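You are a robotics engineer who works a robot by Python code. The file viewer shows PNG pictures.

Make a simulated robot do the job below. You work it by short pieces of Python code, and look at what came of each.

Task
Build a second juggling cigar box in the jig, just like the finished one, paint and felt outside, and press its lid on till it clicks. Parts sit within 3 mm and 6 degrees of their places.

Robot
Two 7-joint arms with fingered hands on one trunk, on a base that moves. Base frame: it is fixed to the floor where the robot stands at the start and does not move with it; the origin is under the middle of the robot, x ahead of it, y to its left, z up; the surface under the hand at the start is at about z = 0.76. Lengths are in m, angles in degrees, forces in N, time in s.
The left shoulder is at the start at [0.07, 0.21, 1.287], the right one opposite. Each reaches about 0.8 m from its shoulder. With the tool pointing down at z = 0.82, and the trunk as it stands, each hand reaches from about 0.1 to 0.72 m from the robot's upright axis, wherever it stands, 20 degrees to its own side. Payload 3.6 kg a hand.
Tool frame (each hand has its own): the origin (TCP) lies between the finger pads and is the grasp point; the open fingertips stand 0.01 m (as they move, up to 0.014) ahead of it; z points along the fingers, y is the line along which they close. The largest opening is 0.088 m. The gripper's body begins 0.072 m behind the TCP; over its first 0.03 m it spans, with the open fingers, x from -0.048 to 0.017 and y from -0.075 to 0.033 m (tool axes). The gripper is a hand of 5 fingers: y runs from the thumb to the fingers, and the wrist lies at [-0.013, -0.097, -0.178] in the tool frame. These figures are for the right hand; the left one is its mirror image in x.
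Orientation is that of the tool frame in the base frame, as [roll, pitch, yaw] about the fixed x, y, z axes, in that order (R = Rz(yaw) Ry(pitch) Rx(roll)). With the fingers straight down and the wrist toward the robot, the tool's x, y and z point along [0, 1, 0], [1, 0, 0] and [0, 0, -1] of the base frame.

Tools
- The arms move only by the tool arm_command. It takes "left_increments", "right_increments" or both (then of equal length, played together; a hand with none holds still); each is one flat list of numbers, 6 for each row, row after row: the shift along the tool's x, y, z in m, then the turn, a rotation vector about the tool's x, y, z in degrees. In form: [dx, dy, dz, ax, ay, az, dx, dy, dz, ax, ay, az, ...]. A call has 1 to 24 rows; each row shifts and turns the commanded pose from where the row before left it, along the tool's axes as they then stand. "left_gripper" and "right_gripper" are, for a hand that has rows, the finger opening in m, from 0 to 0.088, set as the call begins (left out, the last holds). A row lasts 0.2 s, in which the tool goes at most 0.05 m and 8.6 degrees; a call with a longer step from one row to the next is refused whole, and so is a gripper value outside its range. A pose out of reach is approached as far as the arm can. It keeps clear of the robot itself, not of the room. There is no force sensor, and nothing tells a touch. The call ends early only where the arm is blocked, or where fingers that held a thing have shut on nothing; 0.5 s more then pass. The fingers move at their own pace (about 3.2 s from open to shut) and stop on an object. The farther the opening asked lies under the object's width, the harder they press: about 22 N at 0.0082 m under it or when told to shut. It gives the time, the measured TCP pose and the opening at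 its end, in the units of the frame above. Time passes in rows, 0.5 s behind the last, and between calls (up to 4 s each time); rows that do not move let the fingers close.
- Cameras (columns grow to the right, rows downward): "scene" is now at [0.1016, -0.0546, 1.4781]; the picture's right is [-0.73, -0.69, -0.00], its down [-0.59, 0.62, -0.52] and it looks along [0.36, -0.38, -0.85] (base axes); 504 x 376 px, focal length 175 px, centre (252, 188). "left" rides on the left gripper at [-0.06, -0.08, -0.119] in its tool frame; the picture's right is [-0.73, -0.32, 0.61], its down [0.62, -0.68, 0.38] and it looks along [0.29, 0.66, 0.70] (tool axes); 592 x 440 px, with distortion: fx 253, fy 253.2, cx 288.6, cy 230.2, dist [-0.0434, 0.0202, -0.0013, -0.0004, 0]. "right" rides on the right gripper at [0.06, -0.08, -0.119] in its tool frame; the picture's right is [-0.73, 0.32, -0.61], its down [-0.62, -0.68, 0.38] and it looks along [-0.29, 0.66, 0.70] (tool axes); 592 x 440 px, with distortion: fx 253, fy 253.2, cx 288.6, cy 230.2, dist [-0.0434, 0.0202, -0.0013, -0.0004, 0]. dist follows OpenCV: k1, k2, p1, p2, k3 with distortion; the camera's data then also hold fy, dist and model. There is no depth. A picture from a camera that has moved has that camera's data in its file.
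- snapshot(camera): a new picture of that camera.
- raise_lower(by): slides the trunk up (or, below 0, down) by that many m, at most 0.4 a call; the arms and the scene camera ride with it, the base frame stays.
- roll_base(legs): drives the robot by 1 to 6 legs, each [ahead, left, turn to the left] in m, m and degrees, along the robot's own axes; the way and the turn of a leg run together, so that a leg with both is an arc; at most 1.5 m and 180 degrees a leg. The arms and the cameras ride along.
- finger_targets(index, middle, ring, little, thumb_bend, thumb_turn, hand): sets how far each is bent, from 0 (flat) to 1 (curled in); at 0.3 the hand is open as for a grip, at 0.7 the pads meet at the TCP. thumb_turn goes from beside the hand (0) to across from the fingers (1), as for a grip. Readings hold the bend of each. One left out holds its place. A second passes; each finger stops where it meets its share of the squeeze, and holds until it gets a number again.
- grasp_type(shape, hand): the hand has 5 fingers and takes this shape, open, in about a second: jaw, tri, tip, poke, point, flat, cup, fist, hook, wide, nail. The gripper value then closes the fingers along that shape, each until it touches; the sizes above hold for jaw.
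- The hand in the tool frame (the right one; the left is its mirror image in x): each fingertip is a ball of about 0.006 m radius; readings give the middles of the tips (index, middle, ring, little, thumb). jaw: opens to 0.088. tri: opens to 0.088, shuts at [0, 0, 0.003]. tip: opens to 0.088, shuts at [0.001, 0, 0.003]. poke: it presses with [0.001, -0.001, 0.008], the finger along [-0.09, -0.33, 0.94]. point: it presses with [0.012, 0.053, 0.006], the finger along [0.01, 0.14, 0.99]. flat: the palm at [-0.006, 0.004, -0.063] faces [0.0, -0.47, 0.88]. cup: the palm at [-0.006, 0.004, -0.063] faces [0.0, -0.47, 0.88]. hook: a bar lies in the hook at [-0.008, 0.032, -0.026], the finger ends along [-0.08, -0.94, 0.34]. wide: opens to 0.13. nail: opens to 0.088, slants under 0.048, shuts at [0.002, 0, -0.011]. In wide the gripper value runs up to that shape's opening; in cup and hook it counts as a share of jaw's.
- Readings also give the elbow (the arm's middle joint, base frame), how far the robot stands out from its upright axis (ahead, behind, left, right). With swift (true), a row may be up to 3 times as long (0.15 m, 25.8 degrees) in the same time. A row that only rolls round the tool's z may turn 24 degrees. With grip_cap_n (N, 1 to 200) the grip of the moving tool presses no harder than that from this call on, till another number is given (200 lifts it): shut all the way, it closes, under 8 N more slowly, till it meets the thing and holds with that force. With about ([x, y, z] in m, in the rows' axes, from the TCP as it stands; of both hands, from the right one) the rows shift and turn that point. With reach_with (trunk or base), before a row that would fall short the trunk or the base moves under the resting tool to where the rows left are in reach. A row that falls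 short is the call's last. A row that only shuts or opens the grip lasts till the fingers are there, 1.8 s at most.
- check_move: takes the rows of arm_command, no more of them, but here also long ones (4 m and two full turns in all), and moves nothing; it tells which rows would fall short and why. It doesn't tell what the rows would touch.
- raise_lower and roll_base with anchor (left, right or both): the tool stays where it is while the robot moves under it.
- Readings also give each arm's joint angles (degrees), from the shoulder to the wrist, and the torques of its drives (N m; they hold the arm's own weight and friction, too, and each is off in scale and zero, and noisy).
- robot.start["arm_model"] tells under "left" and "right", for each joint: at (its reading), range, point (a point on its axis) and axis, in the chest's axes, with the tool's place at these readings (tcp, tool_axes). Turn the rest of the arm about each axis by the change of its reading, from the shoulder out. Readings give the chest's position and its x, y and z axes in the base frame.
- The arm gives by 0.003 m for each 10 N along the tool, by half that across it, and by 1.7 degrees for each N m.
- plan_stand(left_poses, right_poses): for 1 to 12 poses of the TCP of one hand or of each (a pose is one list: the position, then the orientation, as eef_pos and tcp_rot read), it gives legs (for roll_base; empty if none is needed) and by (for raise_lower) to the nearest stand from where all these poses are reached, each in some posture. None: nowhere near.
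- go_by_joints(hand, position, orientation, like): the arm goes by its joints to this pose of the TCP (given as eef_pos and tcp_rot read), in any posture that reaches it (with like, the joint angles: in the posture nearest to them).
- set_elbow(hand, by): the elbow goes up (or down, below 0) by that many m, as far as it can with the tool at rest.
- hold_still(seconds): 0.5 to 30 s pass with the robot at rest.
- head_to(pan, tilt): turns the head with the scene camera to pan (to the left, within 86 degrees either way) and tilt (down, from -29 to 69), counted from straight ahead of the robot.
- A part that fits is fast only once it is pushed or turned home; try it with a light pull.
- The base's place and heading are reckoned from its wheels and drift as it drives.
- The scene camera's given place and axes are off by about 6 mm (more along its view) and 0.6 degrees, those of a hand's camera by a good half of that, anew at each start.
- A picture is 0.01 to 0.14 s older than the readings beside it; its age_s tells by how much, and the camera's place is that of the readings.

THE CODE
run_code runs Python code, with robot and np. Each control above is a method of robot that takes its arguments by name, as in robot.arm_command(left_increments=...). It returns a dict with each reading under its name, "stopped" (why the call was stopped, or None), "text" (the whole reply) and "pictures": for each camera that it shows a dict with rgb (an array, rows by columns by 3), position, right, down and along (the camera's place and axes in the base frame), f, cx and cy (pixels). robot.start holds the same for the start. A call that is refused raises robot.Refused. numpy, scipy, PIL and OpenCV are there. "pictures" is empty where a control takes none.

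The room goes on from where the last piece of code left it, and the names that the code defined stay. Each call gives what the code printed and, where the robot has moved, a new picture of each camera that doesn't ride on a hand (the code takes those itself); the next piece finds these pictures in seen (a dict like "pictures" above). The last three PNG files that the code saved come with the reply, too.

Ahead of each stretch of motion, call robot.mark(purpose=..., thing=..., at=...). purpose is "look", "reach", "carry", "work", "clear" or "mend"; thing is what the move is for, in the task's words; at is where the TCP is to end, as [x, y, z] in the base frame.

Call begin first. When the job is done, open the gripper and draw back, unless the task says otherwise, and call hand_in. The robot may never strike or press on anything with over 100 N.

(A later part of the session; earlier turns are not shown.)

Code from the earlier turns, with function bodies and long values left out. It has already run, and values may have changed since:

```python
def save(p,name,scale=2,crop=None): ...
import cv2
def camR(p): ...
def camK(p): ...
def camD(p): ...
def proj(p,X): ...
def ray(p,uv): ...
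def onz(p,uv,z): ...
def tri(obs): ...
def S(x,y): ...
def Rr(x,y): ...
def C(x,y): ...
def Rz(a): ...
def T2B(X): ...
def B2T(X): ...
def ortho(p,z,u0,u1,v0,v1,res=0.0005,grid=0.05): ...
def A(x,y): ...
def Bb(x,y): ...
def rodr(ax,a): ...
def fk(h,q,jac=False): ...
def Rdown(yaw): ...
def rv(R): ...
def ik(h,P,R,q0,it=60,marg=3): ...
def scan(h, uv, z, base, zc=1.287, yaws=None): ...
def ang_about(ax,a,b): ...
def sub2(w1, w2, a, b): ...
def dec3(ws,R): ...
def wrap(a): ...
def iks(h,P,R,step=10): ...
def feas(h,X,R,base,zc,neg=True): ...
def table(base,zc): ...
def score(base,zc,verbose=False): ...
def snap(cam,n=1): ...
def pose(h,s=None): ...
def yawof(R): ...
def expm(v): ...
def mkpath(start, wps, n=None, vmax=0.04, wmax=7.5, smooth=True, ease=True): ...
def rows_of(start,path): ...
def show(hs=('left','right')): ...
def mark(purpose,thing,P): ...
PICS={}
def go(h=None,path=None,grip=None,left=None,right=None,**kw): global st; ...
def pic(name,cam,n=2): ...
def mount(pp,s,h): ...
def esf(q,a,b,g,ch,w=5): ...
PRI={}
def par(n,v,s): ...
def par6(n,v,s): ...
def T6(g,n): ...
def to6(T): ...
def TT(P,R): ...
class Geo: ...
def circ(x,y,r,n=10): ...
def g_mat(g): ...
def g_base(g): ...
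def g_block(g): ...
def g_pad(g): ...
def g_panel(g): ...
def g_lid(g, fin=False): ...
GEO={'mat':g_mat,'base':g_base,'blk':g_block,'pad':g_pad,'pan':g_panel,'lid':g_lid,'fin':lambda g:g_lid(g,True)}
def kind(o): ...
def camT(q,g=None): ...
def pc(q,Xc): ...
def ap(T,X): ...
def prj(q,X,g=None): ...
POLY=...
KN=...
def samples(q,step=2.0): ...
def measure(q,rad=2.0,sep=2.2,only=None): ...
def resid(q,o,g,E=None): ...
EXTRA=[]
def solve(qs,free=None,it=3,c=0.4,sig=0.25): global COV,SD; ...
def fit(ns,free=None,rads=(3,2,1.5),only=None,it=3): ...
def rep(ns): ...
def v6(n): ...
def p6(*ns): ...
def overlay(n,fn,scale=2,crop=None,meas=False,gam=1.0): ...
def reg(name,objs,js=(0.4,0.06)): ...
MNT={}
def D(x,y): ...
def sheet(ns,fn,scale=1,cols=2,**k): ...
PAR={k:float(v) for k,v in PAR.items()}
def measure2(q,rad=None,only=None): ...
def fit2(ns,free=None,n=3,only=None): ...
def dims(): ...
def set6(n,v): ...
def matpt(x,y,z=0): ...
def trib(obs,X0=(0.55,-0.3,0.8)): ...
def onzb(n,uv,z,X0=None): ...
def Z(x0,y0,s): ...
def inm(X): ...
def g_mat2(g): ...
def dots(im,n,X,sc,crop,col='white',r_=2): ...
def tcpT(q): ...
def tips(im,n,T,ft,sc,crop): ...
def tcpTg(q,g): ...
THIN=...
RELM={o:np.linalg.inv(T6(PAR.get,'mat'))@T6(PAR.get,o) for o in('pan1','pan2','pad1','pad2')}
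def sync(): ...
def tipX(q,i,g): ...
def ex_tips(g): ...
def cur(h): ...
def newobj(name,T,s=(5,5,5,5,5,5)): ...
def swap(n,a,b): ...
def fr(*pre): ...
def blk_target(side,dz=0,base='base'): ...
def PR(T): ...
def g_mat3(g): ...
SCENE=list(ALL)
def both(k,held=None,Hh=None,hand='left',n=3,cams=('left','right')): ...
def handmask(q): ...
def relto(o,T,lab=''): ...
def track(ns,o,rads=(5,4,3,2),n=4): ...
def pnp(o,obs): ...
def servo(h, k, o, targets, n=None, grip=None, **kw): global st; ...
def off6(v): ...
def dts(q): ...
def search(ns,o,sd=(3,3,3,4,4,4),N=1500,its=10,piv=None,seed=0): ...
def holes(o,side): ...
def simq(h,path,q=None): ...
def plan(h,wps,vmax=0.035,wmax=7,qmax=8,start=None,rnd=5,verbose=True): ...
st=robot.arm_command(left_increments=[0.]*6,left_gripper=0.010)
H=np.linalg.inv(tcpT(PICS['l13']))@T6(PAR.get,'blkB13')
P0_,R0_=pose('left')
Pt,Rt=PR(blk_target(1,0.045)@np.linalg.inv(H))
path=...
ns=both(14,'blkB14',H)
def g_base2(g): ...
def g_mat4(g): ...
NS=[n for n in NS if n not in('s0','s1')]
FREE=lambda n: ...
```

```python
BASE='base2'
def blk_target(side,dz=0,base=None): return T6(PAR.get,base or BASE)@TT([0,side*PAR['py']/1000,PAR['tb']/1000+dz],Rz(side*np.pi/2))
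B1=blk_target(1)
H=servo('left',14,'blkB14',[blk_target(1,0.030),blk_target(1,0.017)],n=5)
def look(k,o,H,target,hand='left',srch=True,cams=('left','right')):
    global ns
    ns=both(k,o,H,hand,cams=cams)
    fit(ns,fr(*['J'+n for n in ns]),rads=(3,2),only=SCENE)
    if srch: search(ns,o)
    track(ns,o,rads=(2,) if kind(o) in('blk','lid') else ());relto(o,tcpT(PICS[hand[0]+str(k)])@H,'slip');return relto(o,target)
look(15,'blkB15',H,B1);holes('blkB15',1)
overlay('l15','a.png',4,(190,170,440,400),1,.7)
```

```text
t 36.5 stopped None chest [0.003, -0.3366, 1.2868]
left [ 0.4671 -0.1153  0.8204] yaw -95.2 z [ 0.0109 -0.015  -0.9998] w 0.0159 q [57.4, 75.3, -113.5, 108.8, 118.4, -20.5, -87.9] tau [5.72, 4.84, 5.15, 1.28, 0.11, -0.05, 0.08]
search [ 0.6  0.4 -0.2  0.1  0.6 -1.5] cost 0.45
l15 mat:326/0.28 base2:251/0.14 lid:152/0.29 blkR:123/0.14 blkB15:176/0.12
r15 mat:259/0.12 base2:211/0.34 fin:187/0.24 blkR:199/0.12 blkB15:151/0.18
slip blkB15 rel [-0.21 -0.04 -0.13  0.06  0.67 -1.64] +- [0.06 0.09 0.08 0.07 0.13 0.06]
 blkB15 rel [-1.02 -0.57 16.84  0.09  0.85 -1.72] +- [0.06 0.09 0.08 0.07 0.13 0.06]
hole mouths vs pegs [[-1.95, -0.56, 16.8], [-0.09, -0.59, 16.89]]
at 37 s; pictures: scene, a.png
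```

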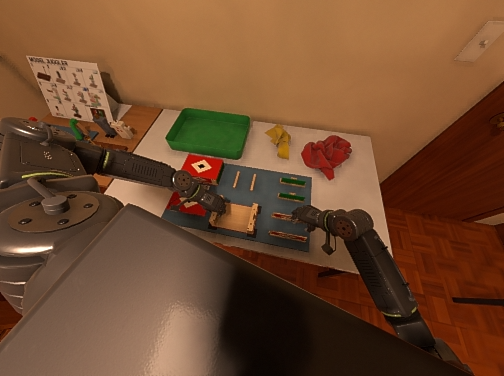

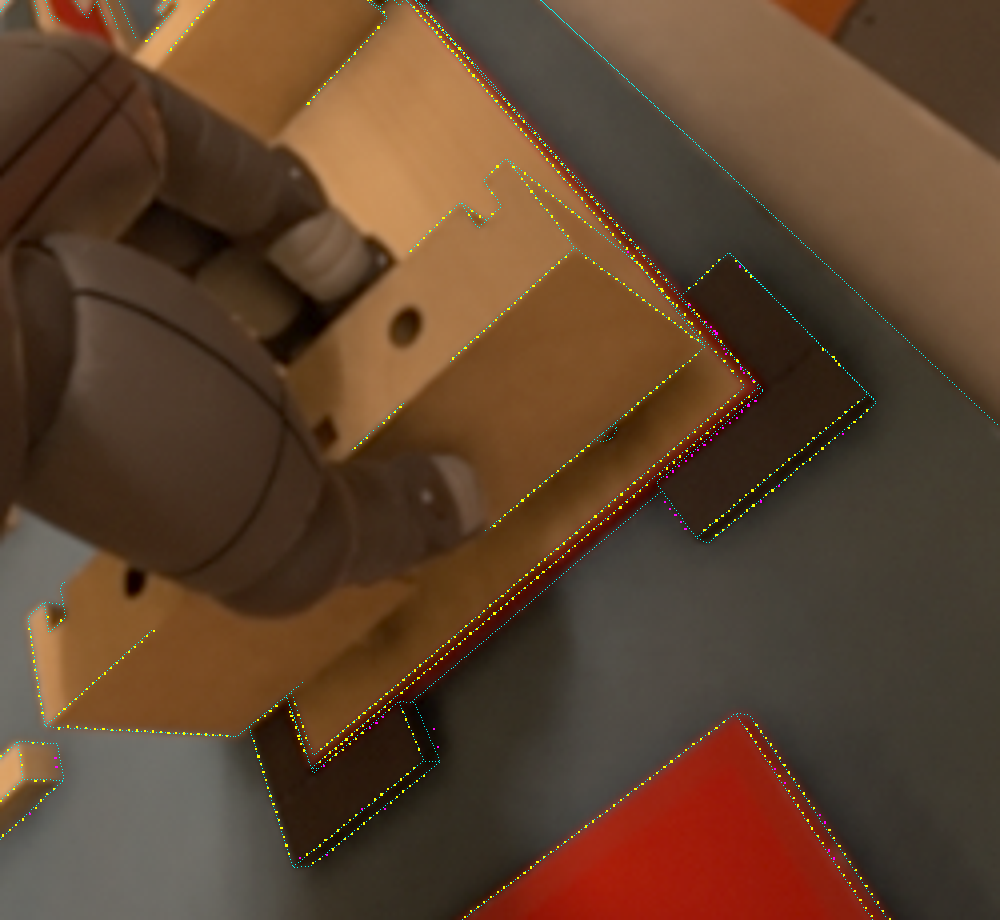

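```python
H=servo('left',15,'blkB15',[B1@off6([0,0,15.3,0,0,0.2]),B1@off6([0,0,14.0,0,0,0.2])])
look(16,'blkB16',H,B1);holes('blkB16',1);print(st['left_fingertips'])
```

```text
t 37.4 stopped None chest [0.0031, -0.3366, 1.2868]
left [ 0.4653 -0.116   0.818 ] yaw -93.2 z [ 0.0141  0.0027 -0.9999] w 0.0158 q [58.8, 75.0, -115.9, 109.6, 113.4, -17.9, -81.4] tau [5.37, 5.62, 5.62, 0.89, 0.19, -0.08, 0.01]
search [-0.7 -0.2  0.5  0.8  0.4  0.6] cost 0.45
l16 mat:304/0.33 base2:238/0.12 lid:153/0.27 blkR:131/0.17 blkB16:175/0.09
r16 mat:258/0.13 base2:204/0.32 lid:6/0.27 fin:187/0.25 blkR:201/0.13 blkB16:143/0.18
slip blkB16 rel [-0.14  0.12  0.03  0.53  0.32  0.83] +- [0.06 0.09 0.08 0.07 0.13 0.06]
 blkB16 rel [-0.19  0.6  14.35  0.5  -0.03  1.17] +- [0.06 0.09 0.08 0.07 0.13 0.06]
hole mouths vs pegs [[0.44, 0.61, 14.08], [-0.83, 0.59, 14.63]]
[[-0.0053, 0.0142, 0.0027], [0.0102, 0.0132, 0.0026], [0.0227, 0.0117, 0.0004], [0.0364, 0.0103, -0.0102], [-0.001, -0.0141, 0.0023]]
at 37 s; pictures: scene
```

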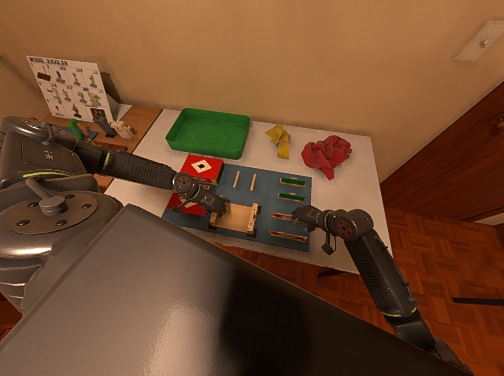

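```python
H=servo('left',16,'blkB16',[B1@off6([0,0.1,z_,0,0,0.3]) for z_ in(13.5,12,10.3)])
look(17,'blkB17',H,B1);holes('blkB17',1)
```

```text
t 38.3 stopped None chest [0.0029, -0.3367, 1.2868]
left [ 0.4662 -0.115   0.8141] yaw -94.1 z [ 0.0214  0.0055 -0.9998] w 0.0163 q [57.9, 74.5, -115.2, 108.8, 114.4, -18.1, -83.6] tau [5.39, 5.07, 5.18, 1.01, 0.18, 0.04, 0.05]
search [-0.2  0.2  1.2 -0.4  0.3 -0.3] cost 0.49
l17 mat:299/0.31 base2:241/0.22 lid:156/0.27 blkR:132/0.13 blkB17:183/0.12
r17 mat:268/0.15 base2:158/0.35 lid:9/0.16 fin:187/0.26 blkR:196/0.13 blkB17:147/0.17
slip blkB17 rel [-0.15 -0.2   0.15 -0.61  0.36 -0.2 ] +- [0.06 0.09 0.08 0.07 0.13 0.06]
 blkB17 rel [ 0.21 -0.29 10.9  -0.55  0.3   0.01] +- [0.06 0.09 0.08 0.07 0.13 0.06]
hole mouths vs pegs [[0.22, -0.29, 11.2], [0.21, -0.29, 10.6]]
at 38 s; pictures: scene
```

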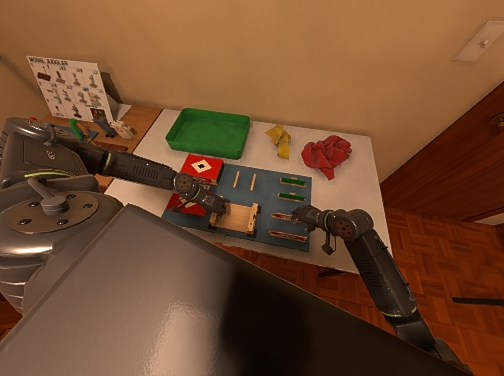

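```python
H=servo('left',17,'blkB17',[B1@off6([0.1,-0.1,z_,0,0.1,0]) for z_ in(8.5,6,3,0.5,-1.5)])
look(18,'blkB18',H,B1);holes('blkB18',1)
overlay('l18','a.png',4,(190,170,440,400),1,.7);overlay('r18','b.png',5,(165,0,370,220),1,.7)
```

```text
t 39.7 stopped None chest [0.0024, -0.337, 1.2854]
left [ 0.4667 -0.1152  0.8029] yaw -94.1 z [ 0.0124  0.0026 -0.9999] w 0.0165 q [55.0, 72.8, -113.2, 106.2, 118.0, -18.1, -87.2] tau [4.42, 4.48, 3.75, 0.17, 0.02, -0.1, 0.05]
search [ 0.8  0.4  0.4  0.5 -1.  -0.5] cost 0.57
l18 mat:297/0.26 base2:183/0.17 lid:155/0.29 blkR:137/0.16 blkB18:169/0.17
r18 mat:273/0.14 base2:157/0.33 lid:19/0.34 fin:188/0.25 blkR:193/0.14 blkB18:134/0.29
slip blkB18 rel [ 0.36  0.17  0.67  0.09 -0.54 -0.16] +- [0.06 0.11 0.08 0.07 0.15 0.07]
 blkB18 rel [-0.3  -0.    0.25  0.06 -0.01 -0.16] +- [0.06 0.11 0.08 0.07 0.15 0.07]
hole mouths vs pegs [[-0.38, -0.0, 0.22], [-0.21, -0.0, 0.29]]
at 40 s; pictures: scene, a.png, b.png
```

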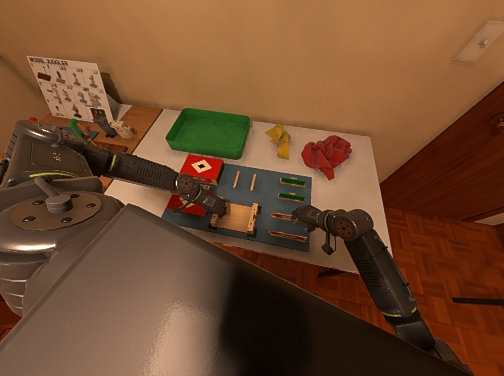

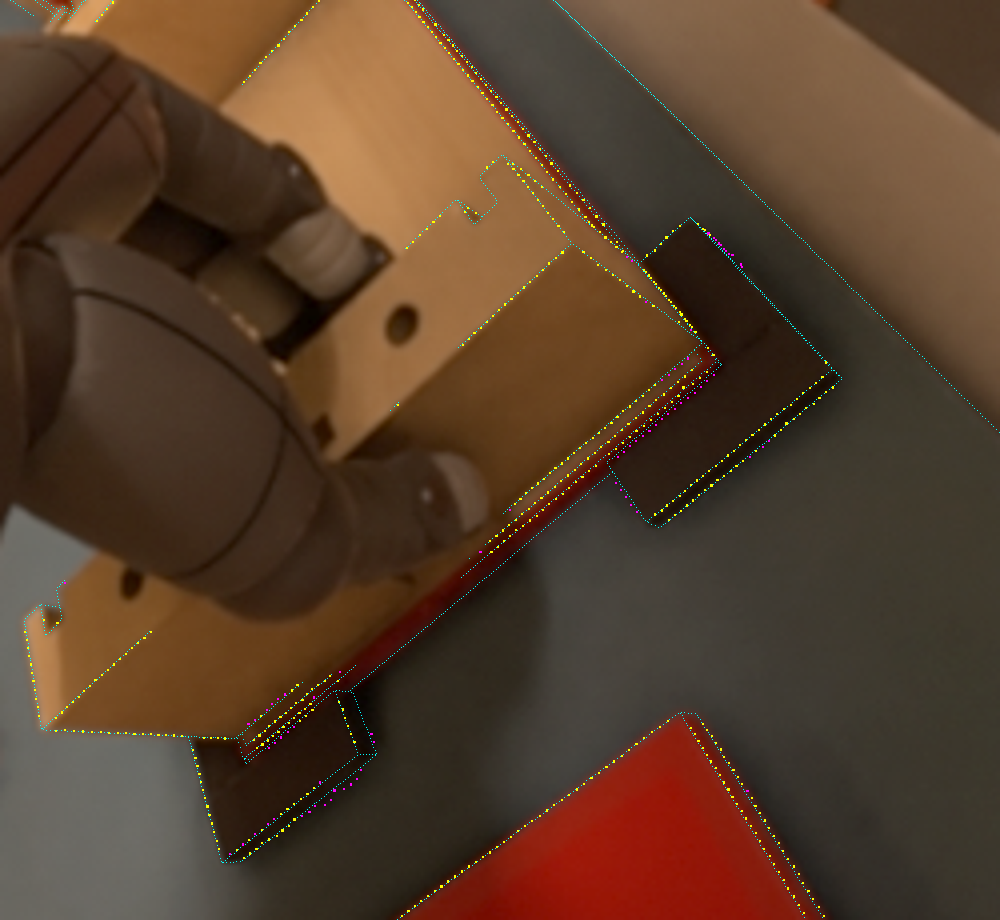

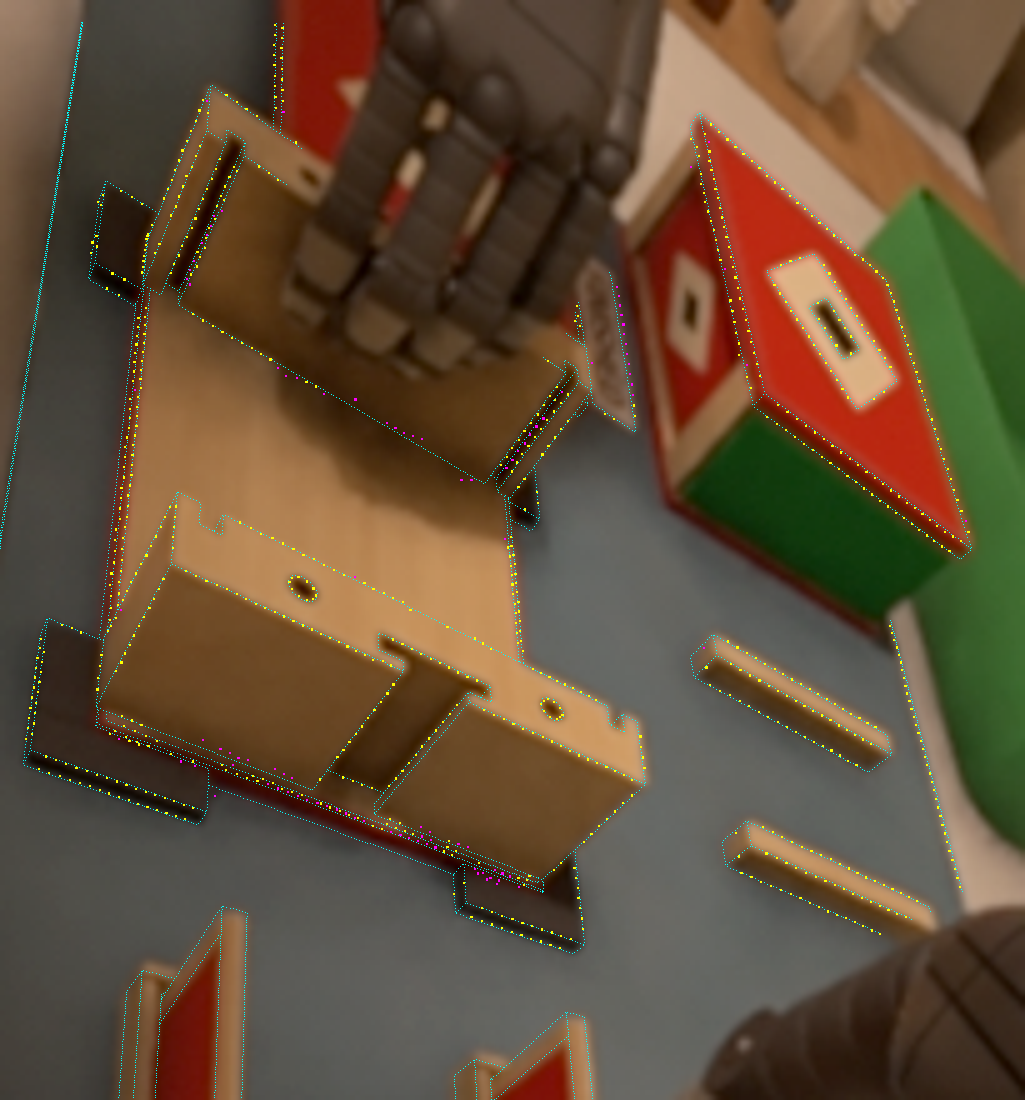

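```python
PL_=np.array([0.61,-0.195,0.865])
mark('clear','second end block',PL_)
st=robot.arm_command(left_increments=[0.]*6,left_gripper=0.036);show(['left'])
newobj('blkL',T6(PAR.get,'blkB18'),(2,2,1,0,0,2));PAR['blkL.a']=PAR['blkL.b']=0;SCENE.append('blkL')
TP=T6(PAR.get,'pad1');p6('pad1','pad2','pan1','pan2')
GP=ap(TP,[0.002,0.002,0.040])[0];RP=Rdown(0.7)
mark('reach','first felt pad',GP)
st=robot.grasp_type(shape='tri',hand='right');print(st['right_fingertips'],st['right_bend'])
P0_,R0_=pose('left')
pl=plan('left',[(P0_+[0,0,0.06],R0_),(PL_,Rdown(-80))],vmax=0.022,qmax=6)
pr=mkpath(pose('right'),[(GP+[-0.01,0,0.06],Rdown(3)),(GP+[0,0,0.04],RP)],n=len(pl))
print(np.round(simq('right',pr)[[0,-1]]),np.round(simq('left',pl)[[0,-1]]))
print(robot.check_move(left_increments=rows_of(pose('left'),pl),right_increments=rows_of(pose('right'),pr))['text'])
```

```text
t 41.0 stopped None chest [0.0027, -0.336, 1.2867]
left [ 0.4667 -0.1147  0.8011] yaw -94.1 z [ 0.0124  0.0026 -0.9999] w 0.0349 q [54.7, 72.6, -113.2, 105.9, 118.2, -18.0, -87.5] tau [5.9, 5.4, 5.05, 1.16, 0.11, -0.09, 0.08]
    pad1 [ 619.   -405.78  767.49    0.      1.63    0.87] +- [0 0 0 0 0 0]
    pad2 [ 700.29 -404.66  767.44    0.     -0.57    0.3 ] +- [0 0 0 0 0 0]
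    pan1 [ 449.49 -407.89  767.47   -0.     -2.84    0.71] +- [0 0 0 0 0 0]
    pan2 [ 524.8  -406.89  767.5     0.     -3.84    0.58] +- [0 0 0 0 0 0]
[[0.0066, 0.0497, 0.003], [-0.0069, 0.0487, 0.0028], [-0.0212, -0.0063, -0.0443], [-0.0298, -0.0072, -0.0487], [0.0004, -0.0496, 0.0013]] [0.31, 0.31, 0.93, 0.94, 0.3, 0.97]
rows 11 q end [  71.   59. -111.   96.  108.  -24.  -51.] min|q6| 18
[[  9.  28. -39. 114.  45. -68. -28.]
 [ 15.  -4. -33.  86.  -8. -66.  22.]] [[  55.   73. -113.  106.  118.  -18.  -88.]
 [  72.   59. -112.   96.  109.  -24.  -51.]]
every row is in reach
left fingertips at the last pose, as now bent (base frame): [[0.49, -0.424, 0.86], [0.503, -0.427, 0.861], [0.517, -0.429, 0.865], [0.53, -0.434, 0.875], [0.504, -0.377, 0.863]]
right fingertips at the last pose, as now bent (base frame): [[0.484, -0.609, 0.846], [0.48, -0.622, 0.846], [0.423, -0.616, 0.893], [0.418, -0.624, 0.898], [0.389, -0.581, 0.848]]
at 42 s; pictures: scene
```

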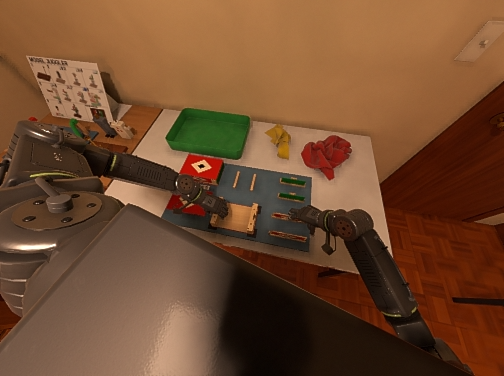

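```python
GP=ap(TP,[0.002,0.0,0.040])[0]
pr=mkpath(pose('right'),[(GP+[-0.01,0,0.06],Rdown(3)),(GP+[0,0,0.04],RP)],n=len(pl))
go(left=pl,right=pr,right_gripper=0.028);show();print(st['right_fingertips'])
ns=both(19);track(ns,['blkL','blkR','base2'],rads=(2,));relto('blkL',blk_target(1));relto('blkR',blk_target(-1));p6('base2','Jl19','Jr19')
overlay('l19','a.png',2,None,1,.8);overlay('r19','b.png',2,None,1,.8);overlay('r19','c.png',6,(200,215,360,370),0,.6)
```

```text
t 44.7 stopped None chest [0.0039, -0.336, 1.2871]
left [ 0.6103 -0.1962  0.8655] yaw -80.2 z [ 0.0008  0.0055 -1.    ] w 0.0355 q [72.1, 59.1, -112.3, 96.9, 107.8, -23.5, -50.4] tau [10.2, 2.06, 7.28, 0.07, 0.1, 0.43, 0.08]
right [ 0.6224 -0.4029  0.8489] yaw 1.0 z [-0.0018  0.0035 -1.    ] w 0.0284 q [22.0, 4.6, -45.3, 86.7, -0.8, -67.5, 33.9] tau [12.78, -2.83, 1.84, 4.57, -0.19, 0.63, 0.08]
[[0.0077, 0.0208, 0.002], [-0.0061, 0.0206, 0.0032], [-0.0208, -0.006, -0.0459], [-0.0308, -0.0073, -0.0517], [0.0002, -0.0198, 0.002]]
l19 mat:307/0.16 base2:231/0.16 blkR:343/0.10 blkL:96/0.16
r19 mat:347/0.21
 blkL rel [-0.59  0.32  0.51  0.    0.   -0.07] +- [0.1  0.13 0.3  0.   0.   0.11]
 blkR rel [ 0.34 -0.35 -0.1   0.    0.   -0.41] +- [0.08 0.11 0.1  0.   0.   0.06]
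   base2 [ 484.79 -187.82  767.56    0.      0.      0.55] +- [0.08 0.7  0.09 0.   0.   0.07]
    Jl19 [ 0.36 -0.56 -0.43 -0.03  0.03  0.01] +- [0.16 0.22 0.11 0.05 0.04 0.03]
    Jr19 [-0.62 -0.19 -0.58 -0.03  0.02 -0.04] +- [0.33 0.22 0.29 0.05 0.06 0.05]
at 45 s; pictures: scene, a.png, b.png, c.png
```

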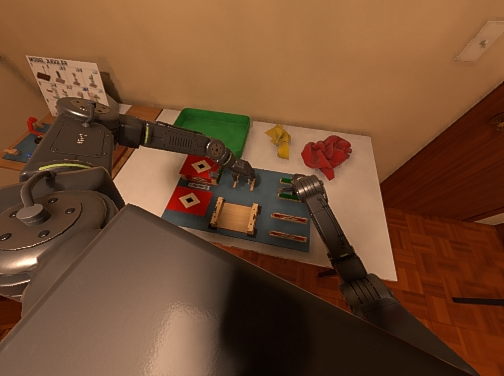

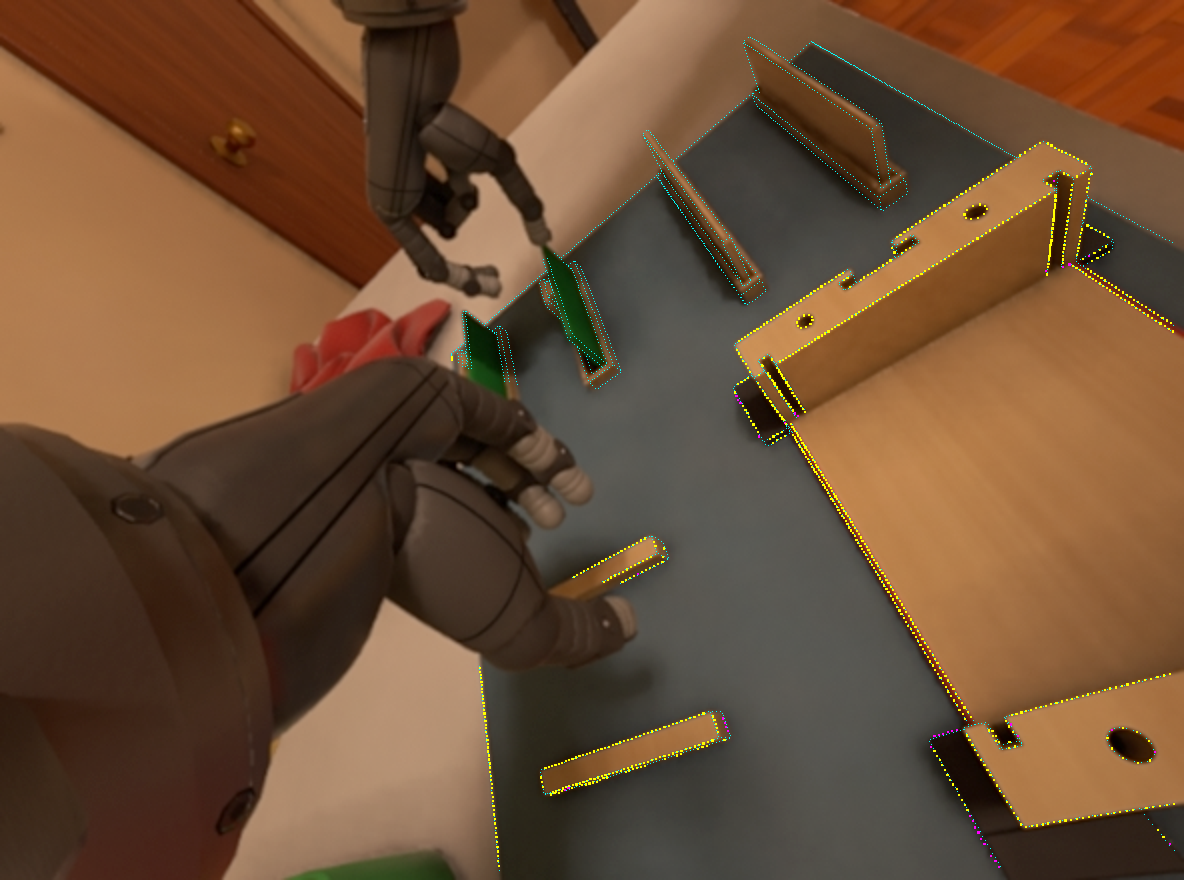

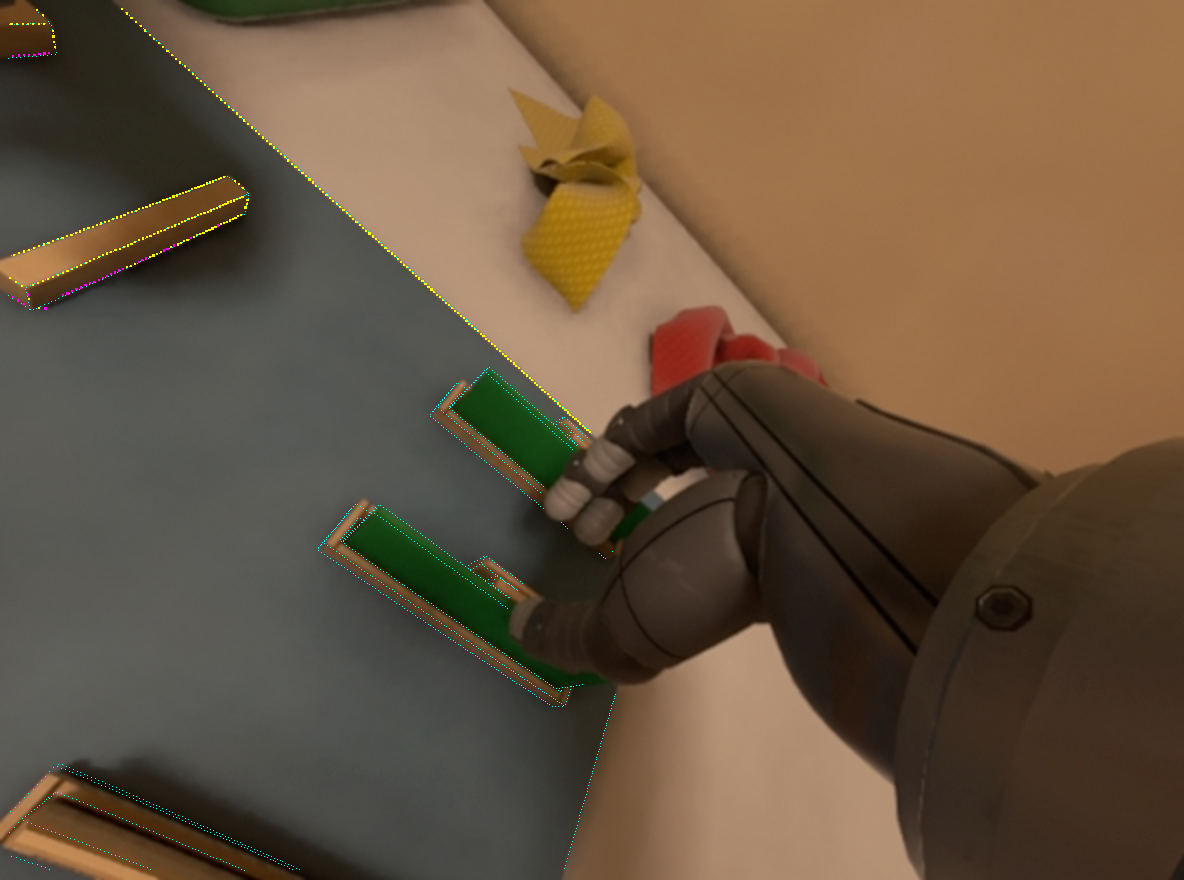

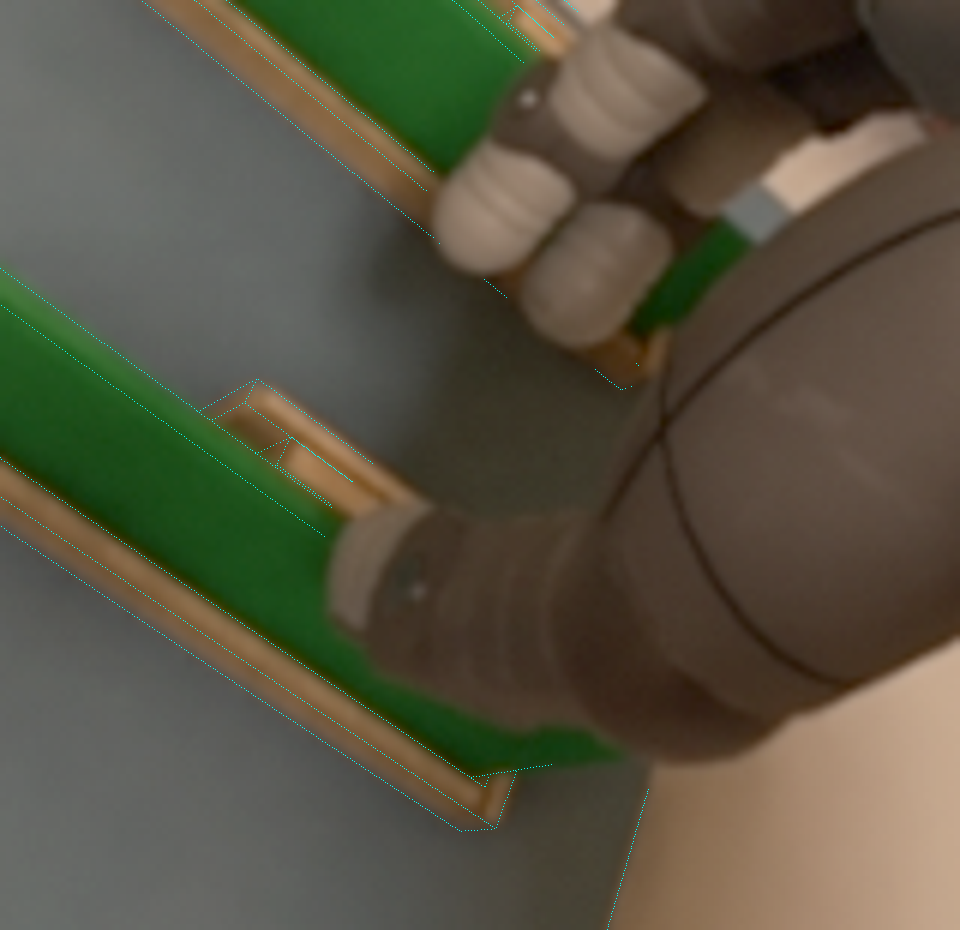

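```python
def _hm(q):
    m=np.zeros(q['rgb'].shape[:2],np.uint8);h=q['cam']
    if h in POLY:
        cv2.fillPoly(m,[np.int32(np.array(POLY[h])/2)],1)
        ft=np.array(q['st'][h+'_fingertips'])+[0,0,.003]
        uv=pc(q,ap(np.linalg.inv(MNT[h]@T6(PAR.get,'M'+h)),ft))
        w_=min(1,q['st'][h+'_width']/0.04);kn=np.array(KN[h],float)/2;kn[4]+=np.array([-8 if h=='left' else 8,-12])*(1-w_)
        I=lambda a:tuple(int(round(x)) for x in a)
        for a,b,w in zip(uv,kn,(17,17,17,17,23)): cv2.line(m,I(a),I(b),1,w)
        cv2.line(m,I((uv[4]+kn[4])/2),I(kn[4]),1,35)
    for pl_ in q.get('masks',[]): cv2.fillPoly(m,[np.int32(pl_)],1)
    return cv2.dilate(m,np.ones((5,5),np.uint8))
def g_pad(g):
    G=Geo();t,b,h=g('ft'),g('fl'),g('fh');G.box(-t,0,-b,b,0,h)
    n,k,d0,d1=g('kn'),g('kk'),g('kd0'),g('kd1')
    G.box(0,d0,-n,n,g('nz0'),g('nz1'));G.box(d0,d1,-k,k,g('kz0'),g('kz1'))
    G.E=[e[:-1]+(0.4 if i%3==2 else 0.2,) if i>=12 else e for i,e in enumerate(G.E)]
    return G
GEO['pad']=g_pad;par('nz0',3,1);par('nz1',39,1.5);par('kz0',0.5,1);par('kz1',41.3,1)
EXTRA[1]=lambda g:np.array([(g(o+'.z')-g('mat.z'))/0.2 for o in('pad1','pad2')])
for o in('pad1','pad2'): RELM.pop(o);PRI[o+'.b']=(0,0.3)
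SKIP=['pan1','pan2']
NS+=['l18','l19','r19'];NS=[n for n in NS if n not in('l4','l8','l6')]
for n in NS: PICS[n]['skip']=list(SKIP)
THIN='sp1_x sp2_x sf1_x sf2_x st_y sp_a sp_b sf_a sf_b st_h pt pl pnh pr pd_a pd_b pe_a pe_b'.split()
FREE=lambda n:n[:3]!='pan' and n not in THIN
fit2(NS,FREE,4);sync();rep(NS);p6('Mleft','Mright','mat','base2','pad1','pad2','Jr19');dims();relto('blkL',blk_target(1));relto('blkR',blk_target(-1))
overlay('r19','a.png',6,(150,175,330,365),1,.6);overlay('l19','b.png',7,(215,10,465,205),0,.6)
```

```text
l0 mat:203/0.10 blkA:25/0.15 lid:208/0.15 fin:305/0.32
r0 mat:312/0.22 base:280/0.16 blkA:111/0.15 blkB:138/0.17 pad1:59/0.38 pad2:56/0.48 lid:68/0.16 fin:90/0.11
l1 mat:118/0.24 blkA:95/0.16 blkB:76/0.20 pad1:114/0.17 pad2:66/0.18
l2 mat:358/0.12 blkA:141/0.16 blkB:239/0.18 pad1:74/0.18 pad2:143/0.20 fin:138/0.21
l3b mat:370/0.09 blkA:182/0.19 blkB:82/0.11 pad2:35/0.47 fin:253/0.18
r2 mat:173/0.17 base:195/0.22 blkA:93/0.19 blkB:138/0.14 pad1:59/0.29 pad2:54/0.25 fin:45/0.30
r3b mat:266/0.12 base:294/0.17 blkA:109/0.16 blkB:88/0.12 lid:182/0.20 fin:184/0.26
l5 mat:638/0.11 blkA:279/0.17 fin:126/0.37
l7 mat:121/0.22 base:343/0.16 blkB:221/0.13 blkA7:266/0.10
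r7 mat:226/0.14 base:226/0.23 blkB:88/0.17 lid:129/0.12 fin:18/0.38 blkA7:123/0.09
l11 mat:102/0.15 base2:298/0.13 blkB:189/0.16 blkA11:250/0.12
l12 mat:407/0.14 base2:343/0.18 blkB2:307/0.09 pad2:97/0.31 blkR:235/0.10
r12 mat:232/0.17 base2:231/0.30 blkB2:81/0.23 lid:188/0.14 fin:184/0.38 blkR:183/0.11
l13 mat:501/0.22 base2:547/0.14 pad2:35/0.57 blkR:256/0.10 blkB13:190/0.11
l14 mat:391/0.24 base2:238/0.09 lid:169/0.25 blkR:107/0.16 blkB14:185/0.13
r14 mat:292/0.15 base2:229/0.31 lid:73/0.14 fin:185/0.21 blkR:181/0.11 blkB14:128/0.24
l18 mat:292/0.25 base2:218/0.17 pad1:19/0.05 lid:155/0.13 blkR:128/0.15 blkB18:176/0.15
l19 mat:322/0.18 base2:229/0.14 pad1:50/0.22 pad2:18/0.14 blkR:345/0.10 blkL:96/0.15
r19 mat:349/0.19 pad1:121/0.59 pad2:86/0.39
   Mleft [ 4.24  1.54 -5.43 -0.3   0.1  -0.14] +- [0.38 0.33 0.47 0.05 0.04 0.05]
  Mright [-1.07 -0.33  1.88  0.18  0.23 -0.07] +- [0.46 0.42 0.59 0.06 0.06 0.05]
     mat [ 485.08 -188.24  767.33    0.      0.      0.67] +- [0.25 0.24 0.54 0.   0.   0.06]
   base2 [ 484.76 -188.36  767.34    0.      0.      0.64] +- [0.25 0.24 0.54 0.   0.   0.06]
    pad1 [ 619.64 -406.58  767.44    0.      0.49    0.63] +- [0.33 0.3  0.56 0.   0.11 0.09]
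    pad2 [ 700.22 -405.78  767.23    0.     -0.19    0.4 ] +- [0.36 0.33 0.56 0.   0.2  0.09]
    Jr19 [-0.32 -0.05 -0.43 -0.01  0.02 -0.01] +- [0.39 0.41 0.4  0.05 0.06 0.04]
{'m_x0': -80.0, 'm_x1': 269.31, 'm_y0': -309.0, 'm_y1': 309.78, 's_y': 39.97, 's_yc': 0.11, 's_x0': 135.15, 's_x1': 224.91, 's_w': 4.85, 's_h': 11.63, 'j_a': 69.65, 'j_b': 99.49, 'j_w': 12.0, 'j_l': 36.71, 'j_h': 4.96, 'lb_x0': 105.0, 'lb_x1': 125.47, 'lb_y0': 154.89, 'lb_y1': 255.03, 'sp1_x': -39.17, 'sp2_x': 36.53, 'sf1_x': 133.15, 'sf2_x': 213.08, 'st_y': -219.65, 'sp_a': 6.3, 'sp_b': 73.43, 'sf_a': 9.74, 'sf_b': 59.06, 'st_h': 8.78, 'W': 57.41, 'L': 87.3, 'tb': 6.17, 'b_in': 1.77, 'hy': 30.99, 'py': 73.5, 'ph': 12.5, 'bt': 10.01, 'bl': 57.48, 'bh': 42.86, 'gy': 50.51, 'gw': 2.3, 'gd': 5.99, 'tn': 8.08, 'tk': 13.93, 'td0': 3.01, 'td1': 7.85, 'hx': -0.01, 'hr': 3.12, 'ft': 3.23, 'fl': 54.2, 'fh': 41.82, 'kn': 7.0, 'kk': 13.16, 'kd0': 4.39, 'kd1': 7.49, 'kz0': 0.5, 'kz1': 42.09, 'pt': 2.25, 'pl': 68.91, 'pnh': 41.5, 'pr': 62.99, 'pd_a': 40.16, 'pd_b': 15.34, 'pe_a': 13.63, 'pe_b': 4.79, 'lW': 57.27, 'lL': 87.41, 'lt': 5.77, 'ld_a': 38.08, 'ld_b': 49.83, 'le_a': 14.78, 'le_b': 19.71, 'bias': -0.35, 'duleft': -0.46, 'dvleft': -0.21, 'duright': -0.38, 'dvright': -0.47, 'duscene': -0.5, 'dvscene': -0.5, 'tip_z': 4.24, 'tip_y': 0.55, 'thm_z': 4.52, 'thm_y': 0.06, 'thm_x': 0.68, 'b_dz': -0.02, 'nz0': 3.0, 'nz1': 39.12}
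 blkL rel [-0.15  0.1   0.6   0.    0.   -0.13] +- [0.27 0.27 0.57 0.   0.   0.12]
 blkR rel [-0.01 -0.33 -0.06  0.    0.   -0.44] +- [0.25 0.24 0.53 0.   0.   0.06]
at 45 s; pictures: a.png, b.png
```

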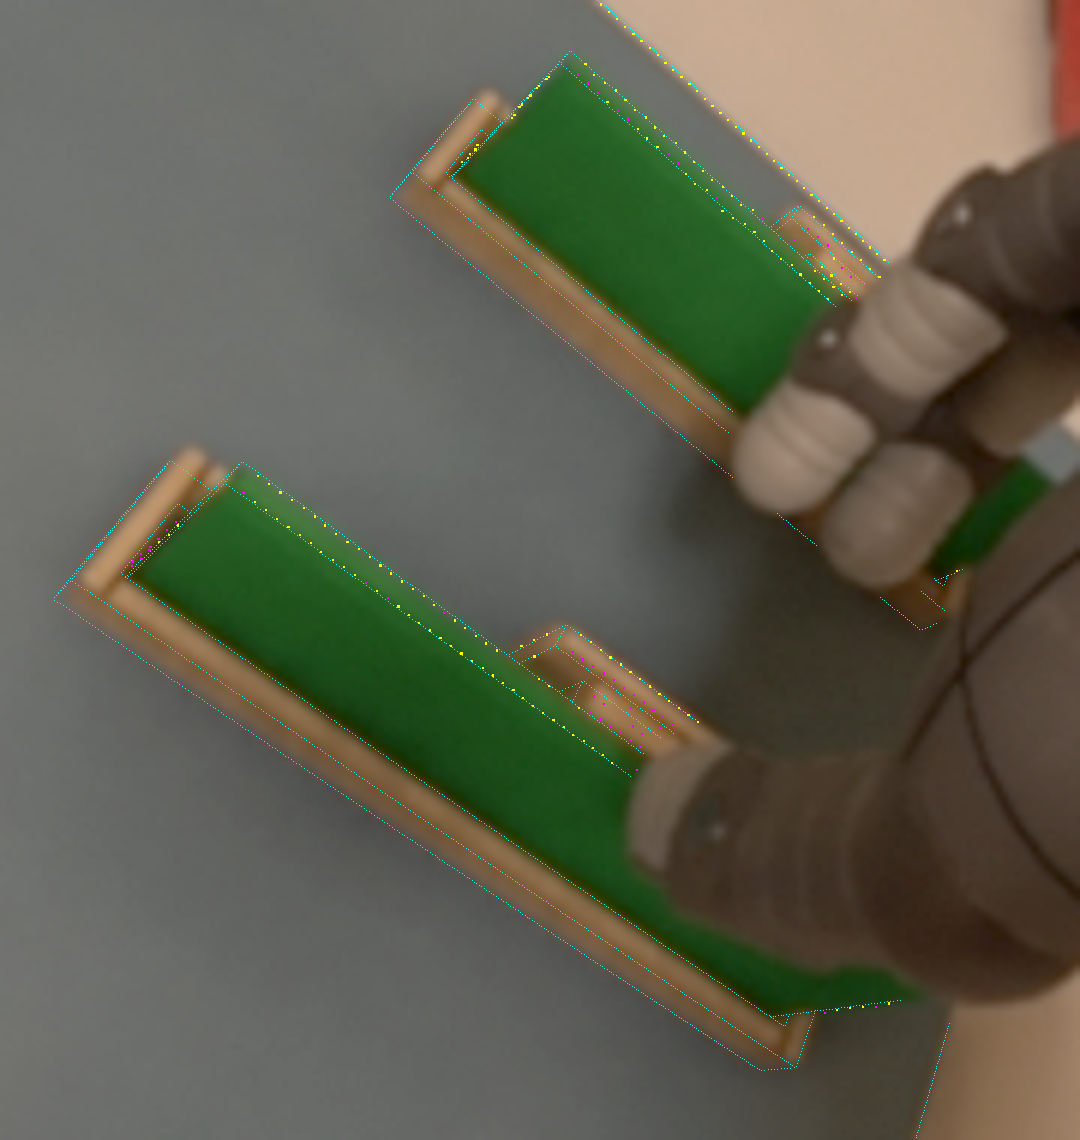

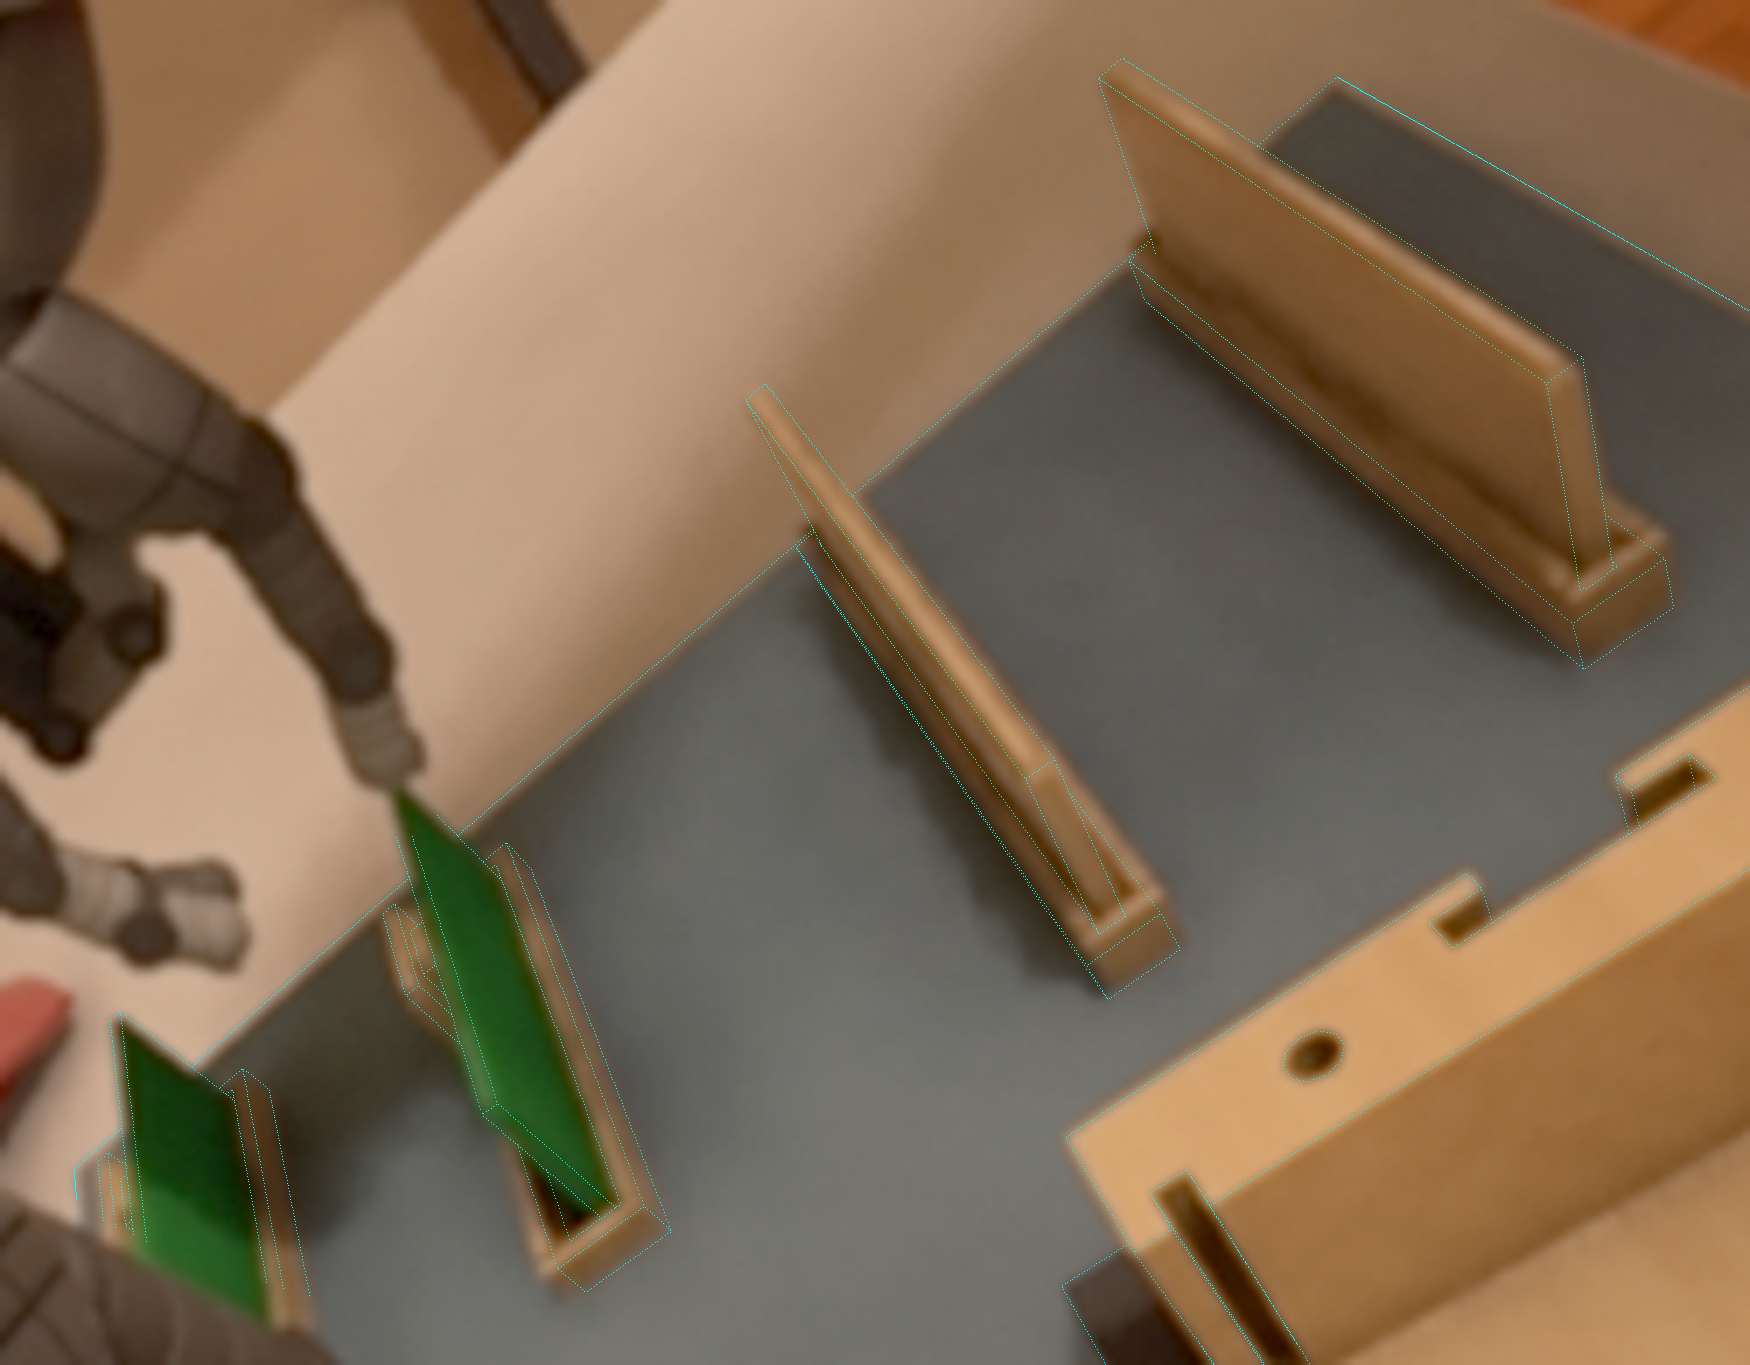

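```python
def reach(h,k,wps,n=None,grip=None,**kw):
    global st
    T0=tcpT(PICS[h[0]+str(k)]);path=mkpath(PR(T0),wps,n=n)
    a={h+'_increments':rows_of(PR(T0),path)}
    if grip is not None: a[h+'_gripper']=grip
    st=robot.arm_command(**a,**kw);show([h])
TP=T6(PAR.get,'pad1');GP=ap(TP,[0.0018,-0.0005,0.0385])[0]
reach('right',19,[(GP,RP)],n=4)
pic('r20','right',3);reg('r20',SCENE,js=(.7,.08));PICS['r20']['skip']=list(SKIP)
st=robot.arm_command(right_increments=[0.]*6,right_gripper=0.0,grip_cap_n=12);show(['right']);print(st['right_fingertips'])
SCENE.remove('pad1')
ns=both(21,'pad21',np.eye(4),'right');set6('pad21',v6('pad1'));fit(ns,fr('Jl21','Jr21'),rads=(3,2),only=SCENE);search(ns,'pad21',sd=(2,2,2,3,3,3));track(ns,'pad21',rads=());relto('pad21',TP)
overlay('r21','a.png',5,(150,175,380,385),1,.6);overlay('l21','b.png',8,(215,80,345,205),0,.6)
```

```text
t 46.0 stopped None chest [0.0038, -0.336, 1.2871]
right [ 0.6214 -0.4088  0.8049] yaw 0.6 z [-0.0017 -0.0053 -1.    ] w 0.0284 q [20.7, 3.8, -45.8, 79.0, -3.5, -59.8, 35.4] tau [13.05, -3.01, 1.11, 4.48, -0.21, 0.62, 0.07]
t 47.9 stopped None chest [0.004, -0.336, 1.2871]
right [ 0.6218 -0.4086  0.8046] yaw 0.6 z [-0.0017 -0.007  -1.    ] w 0.0085 q [20.7, 3.7, -45.8, 78.9, -3.5, -59.7, 35.4] tau [12.69, -2.43, 1.12, 4.48, -0.12, 0.52, 0.08]
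[[0.0069, 0.0081, 0.0029], [-0.007, 0.0081, 0.0028], [-0.0223, -0.0063, -0.0509], [-0.0297, -0.0073, -0.0554], [0.0005, -0.0111, 0.0022]]
search [  4.4   0.5 -10.9   3.6   4.7   2.7] cost 0.51
l21 mat:325/0.18 base2:230/0.15 pad2:20/0.13 blkR:345/0.09 blkL:97/0.14 pad21:20/0.78
r21 mat:277/0.30 pad2:75/0.25 pad21:77/0.42
 pad21 rel [  5.19   4.13 -10.85   6.07   0.34   3.56] +- [0.32 0.45 0.99 0.64 0.97 0.61]
at 48 s; pictures: scene, a.png, b.png
```

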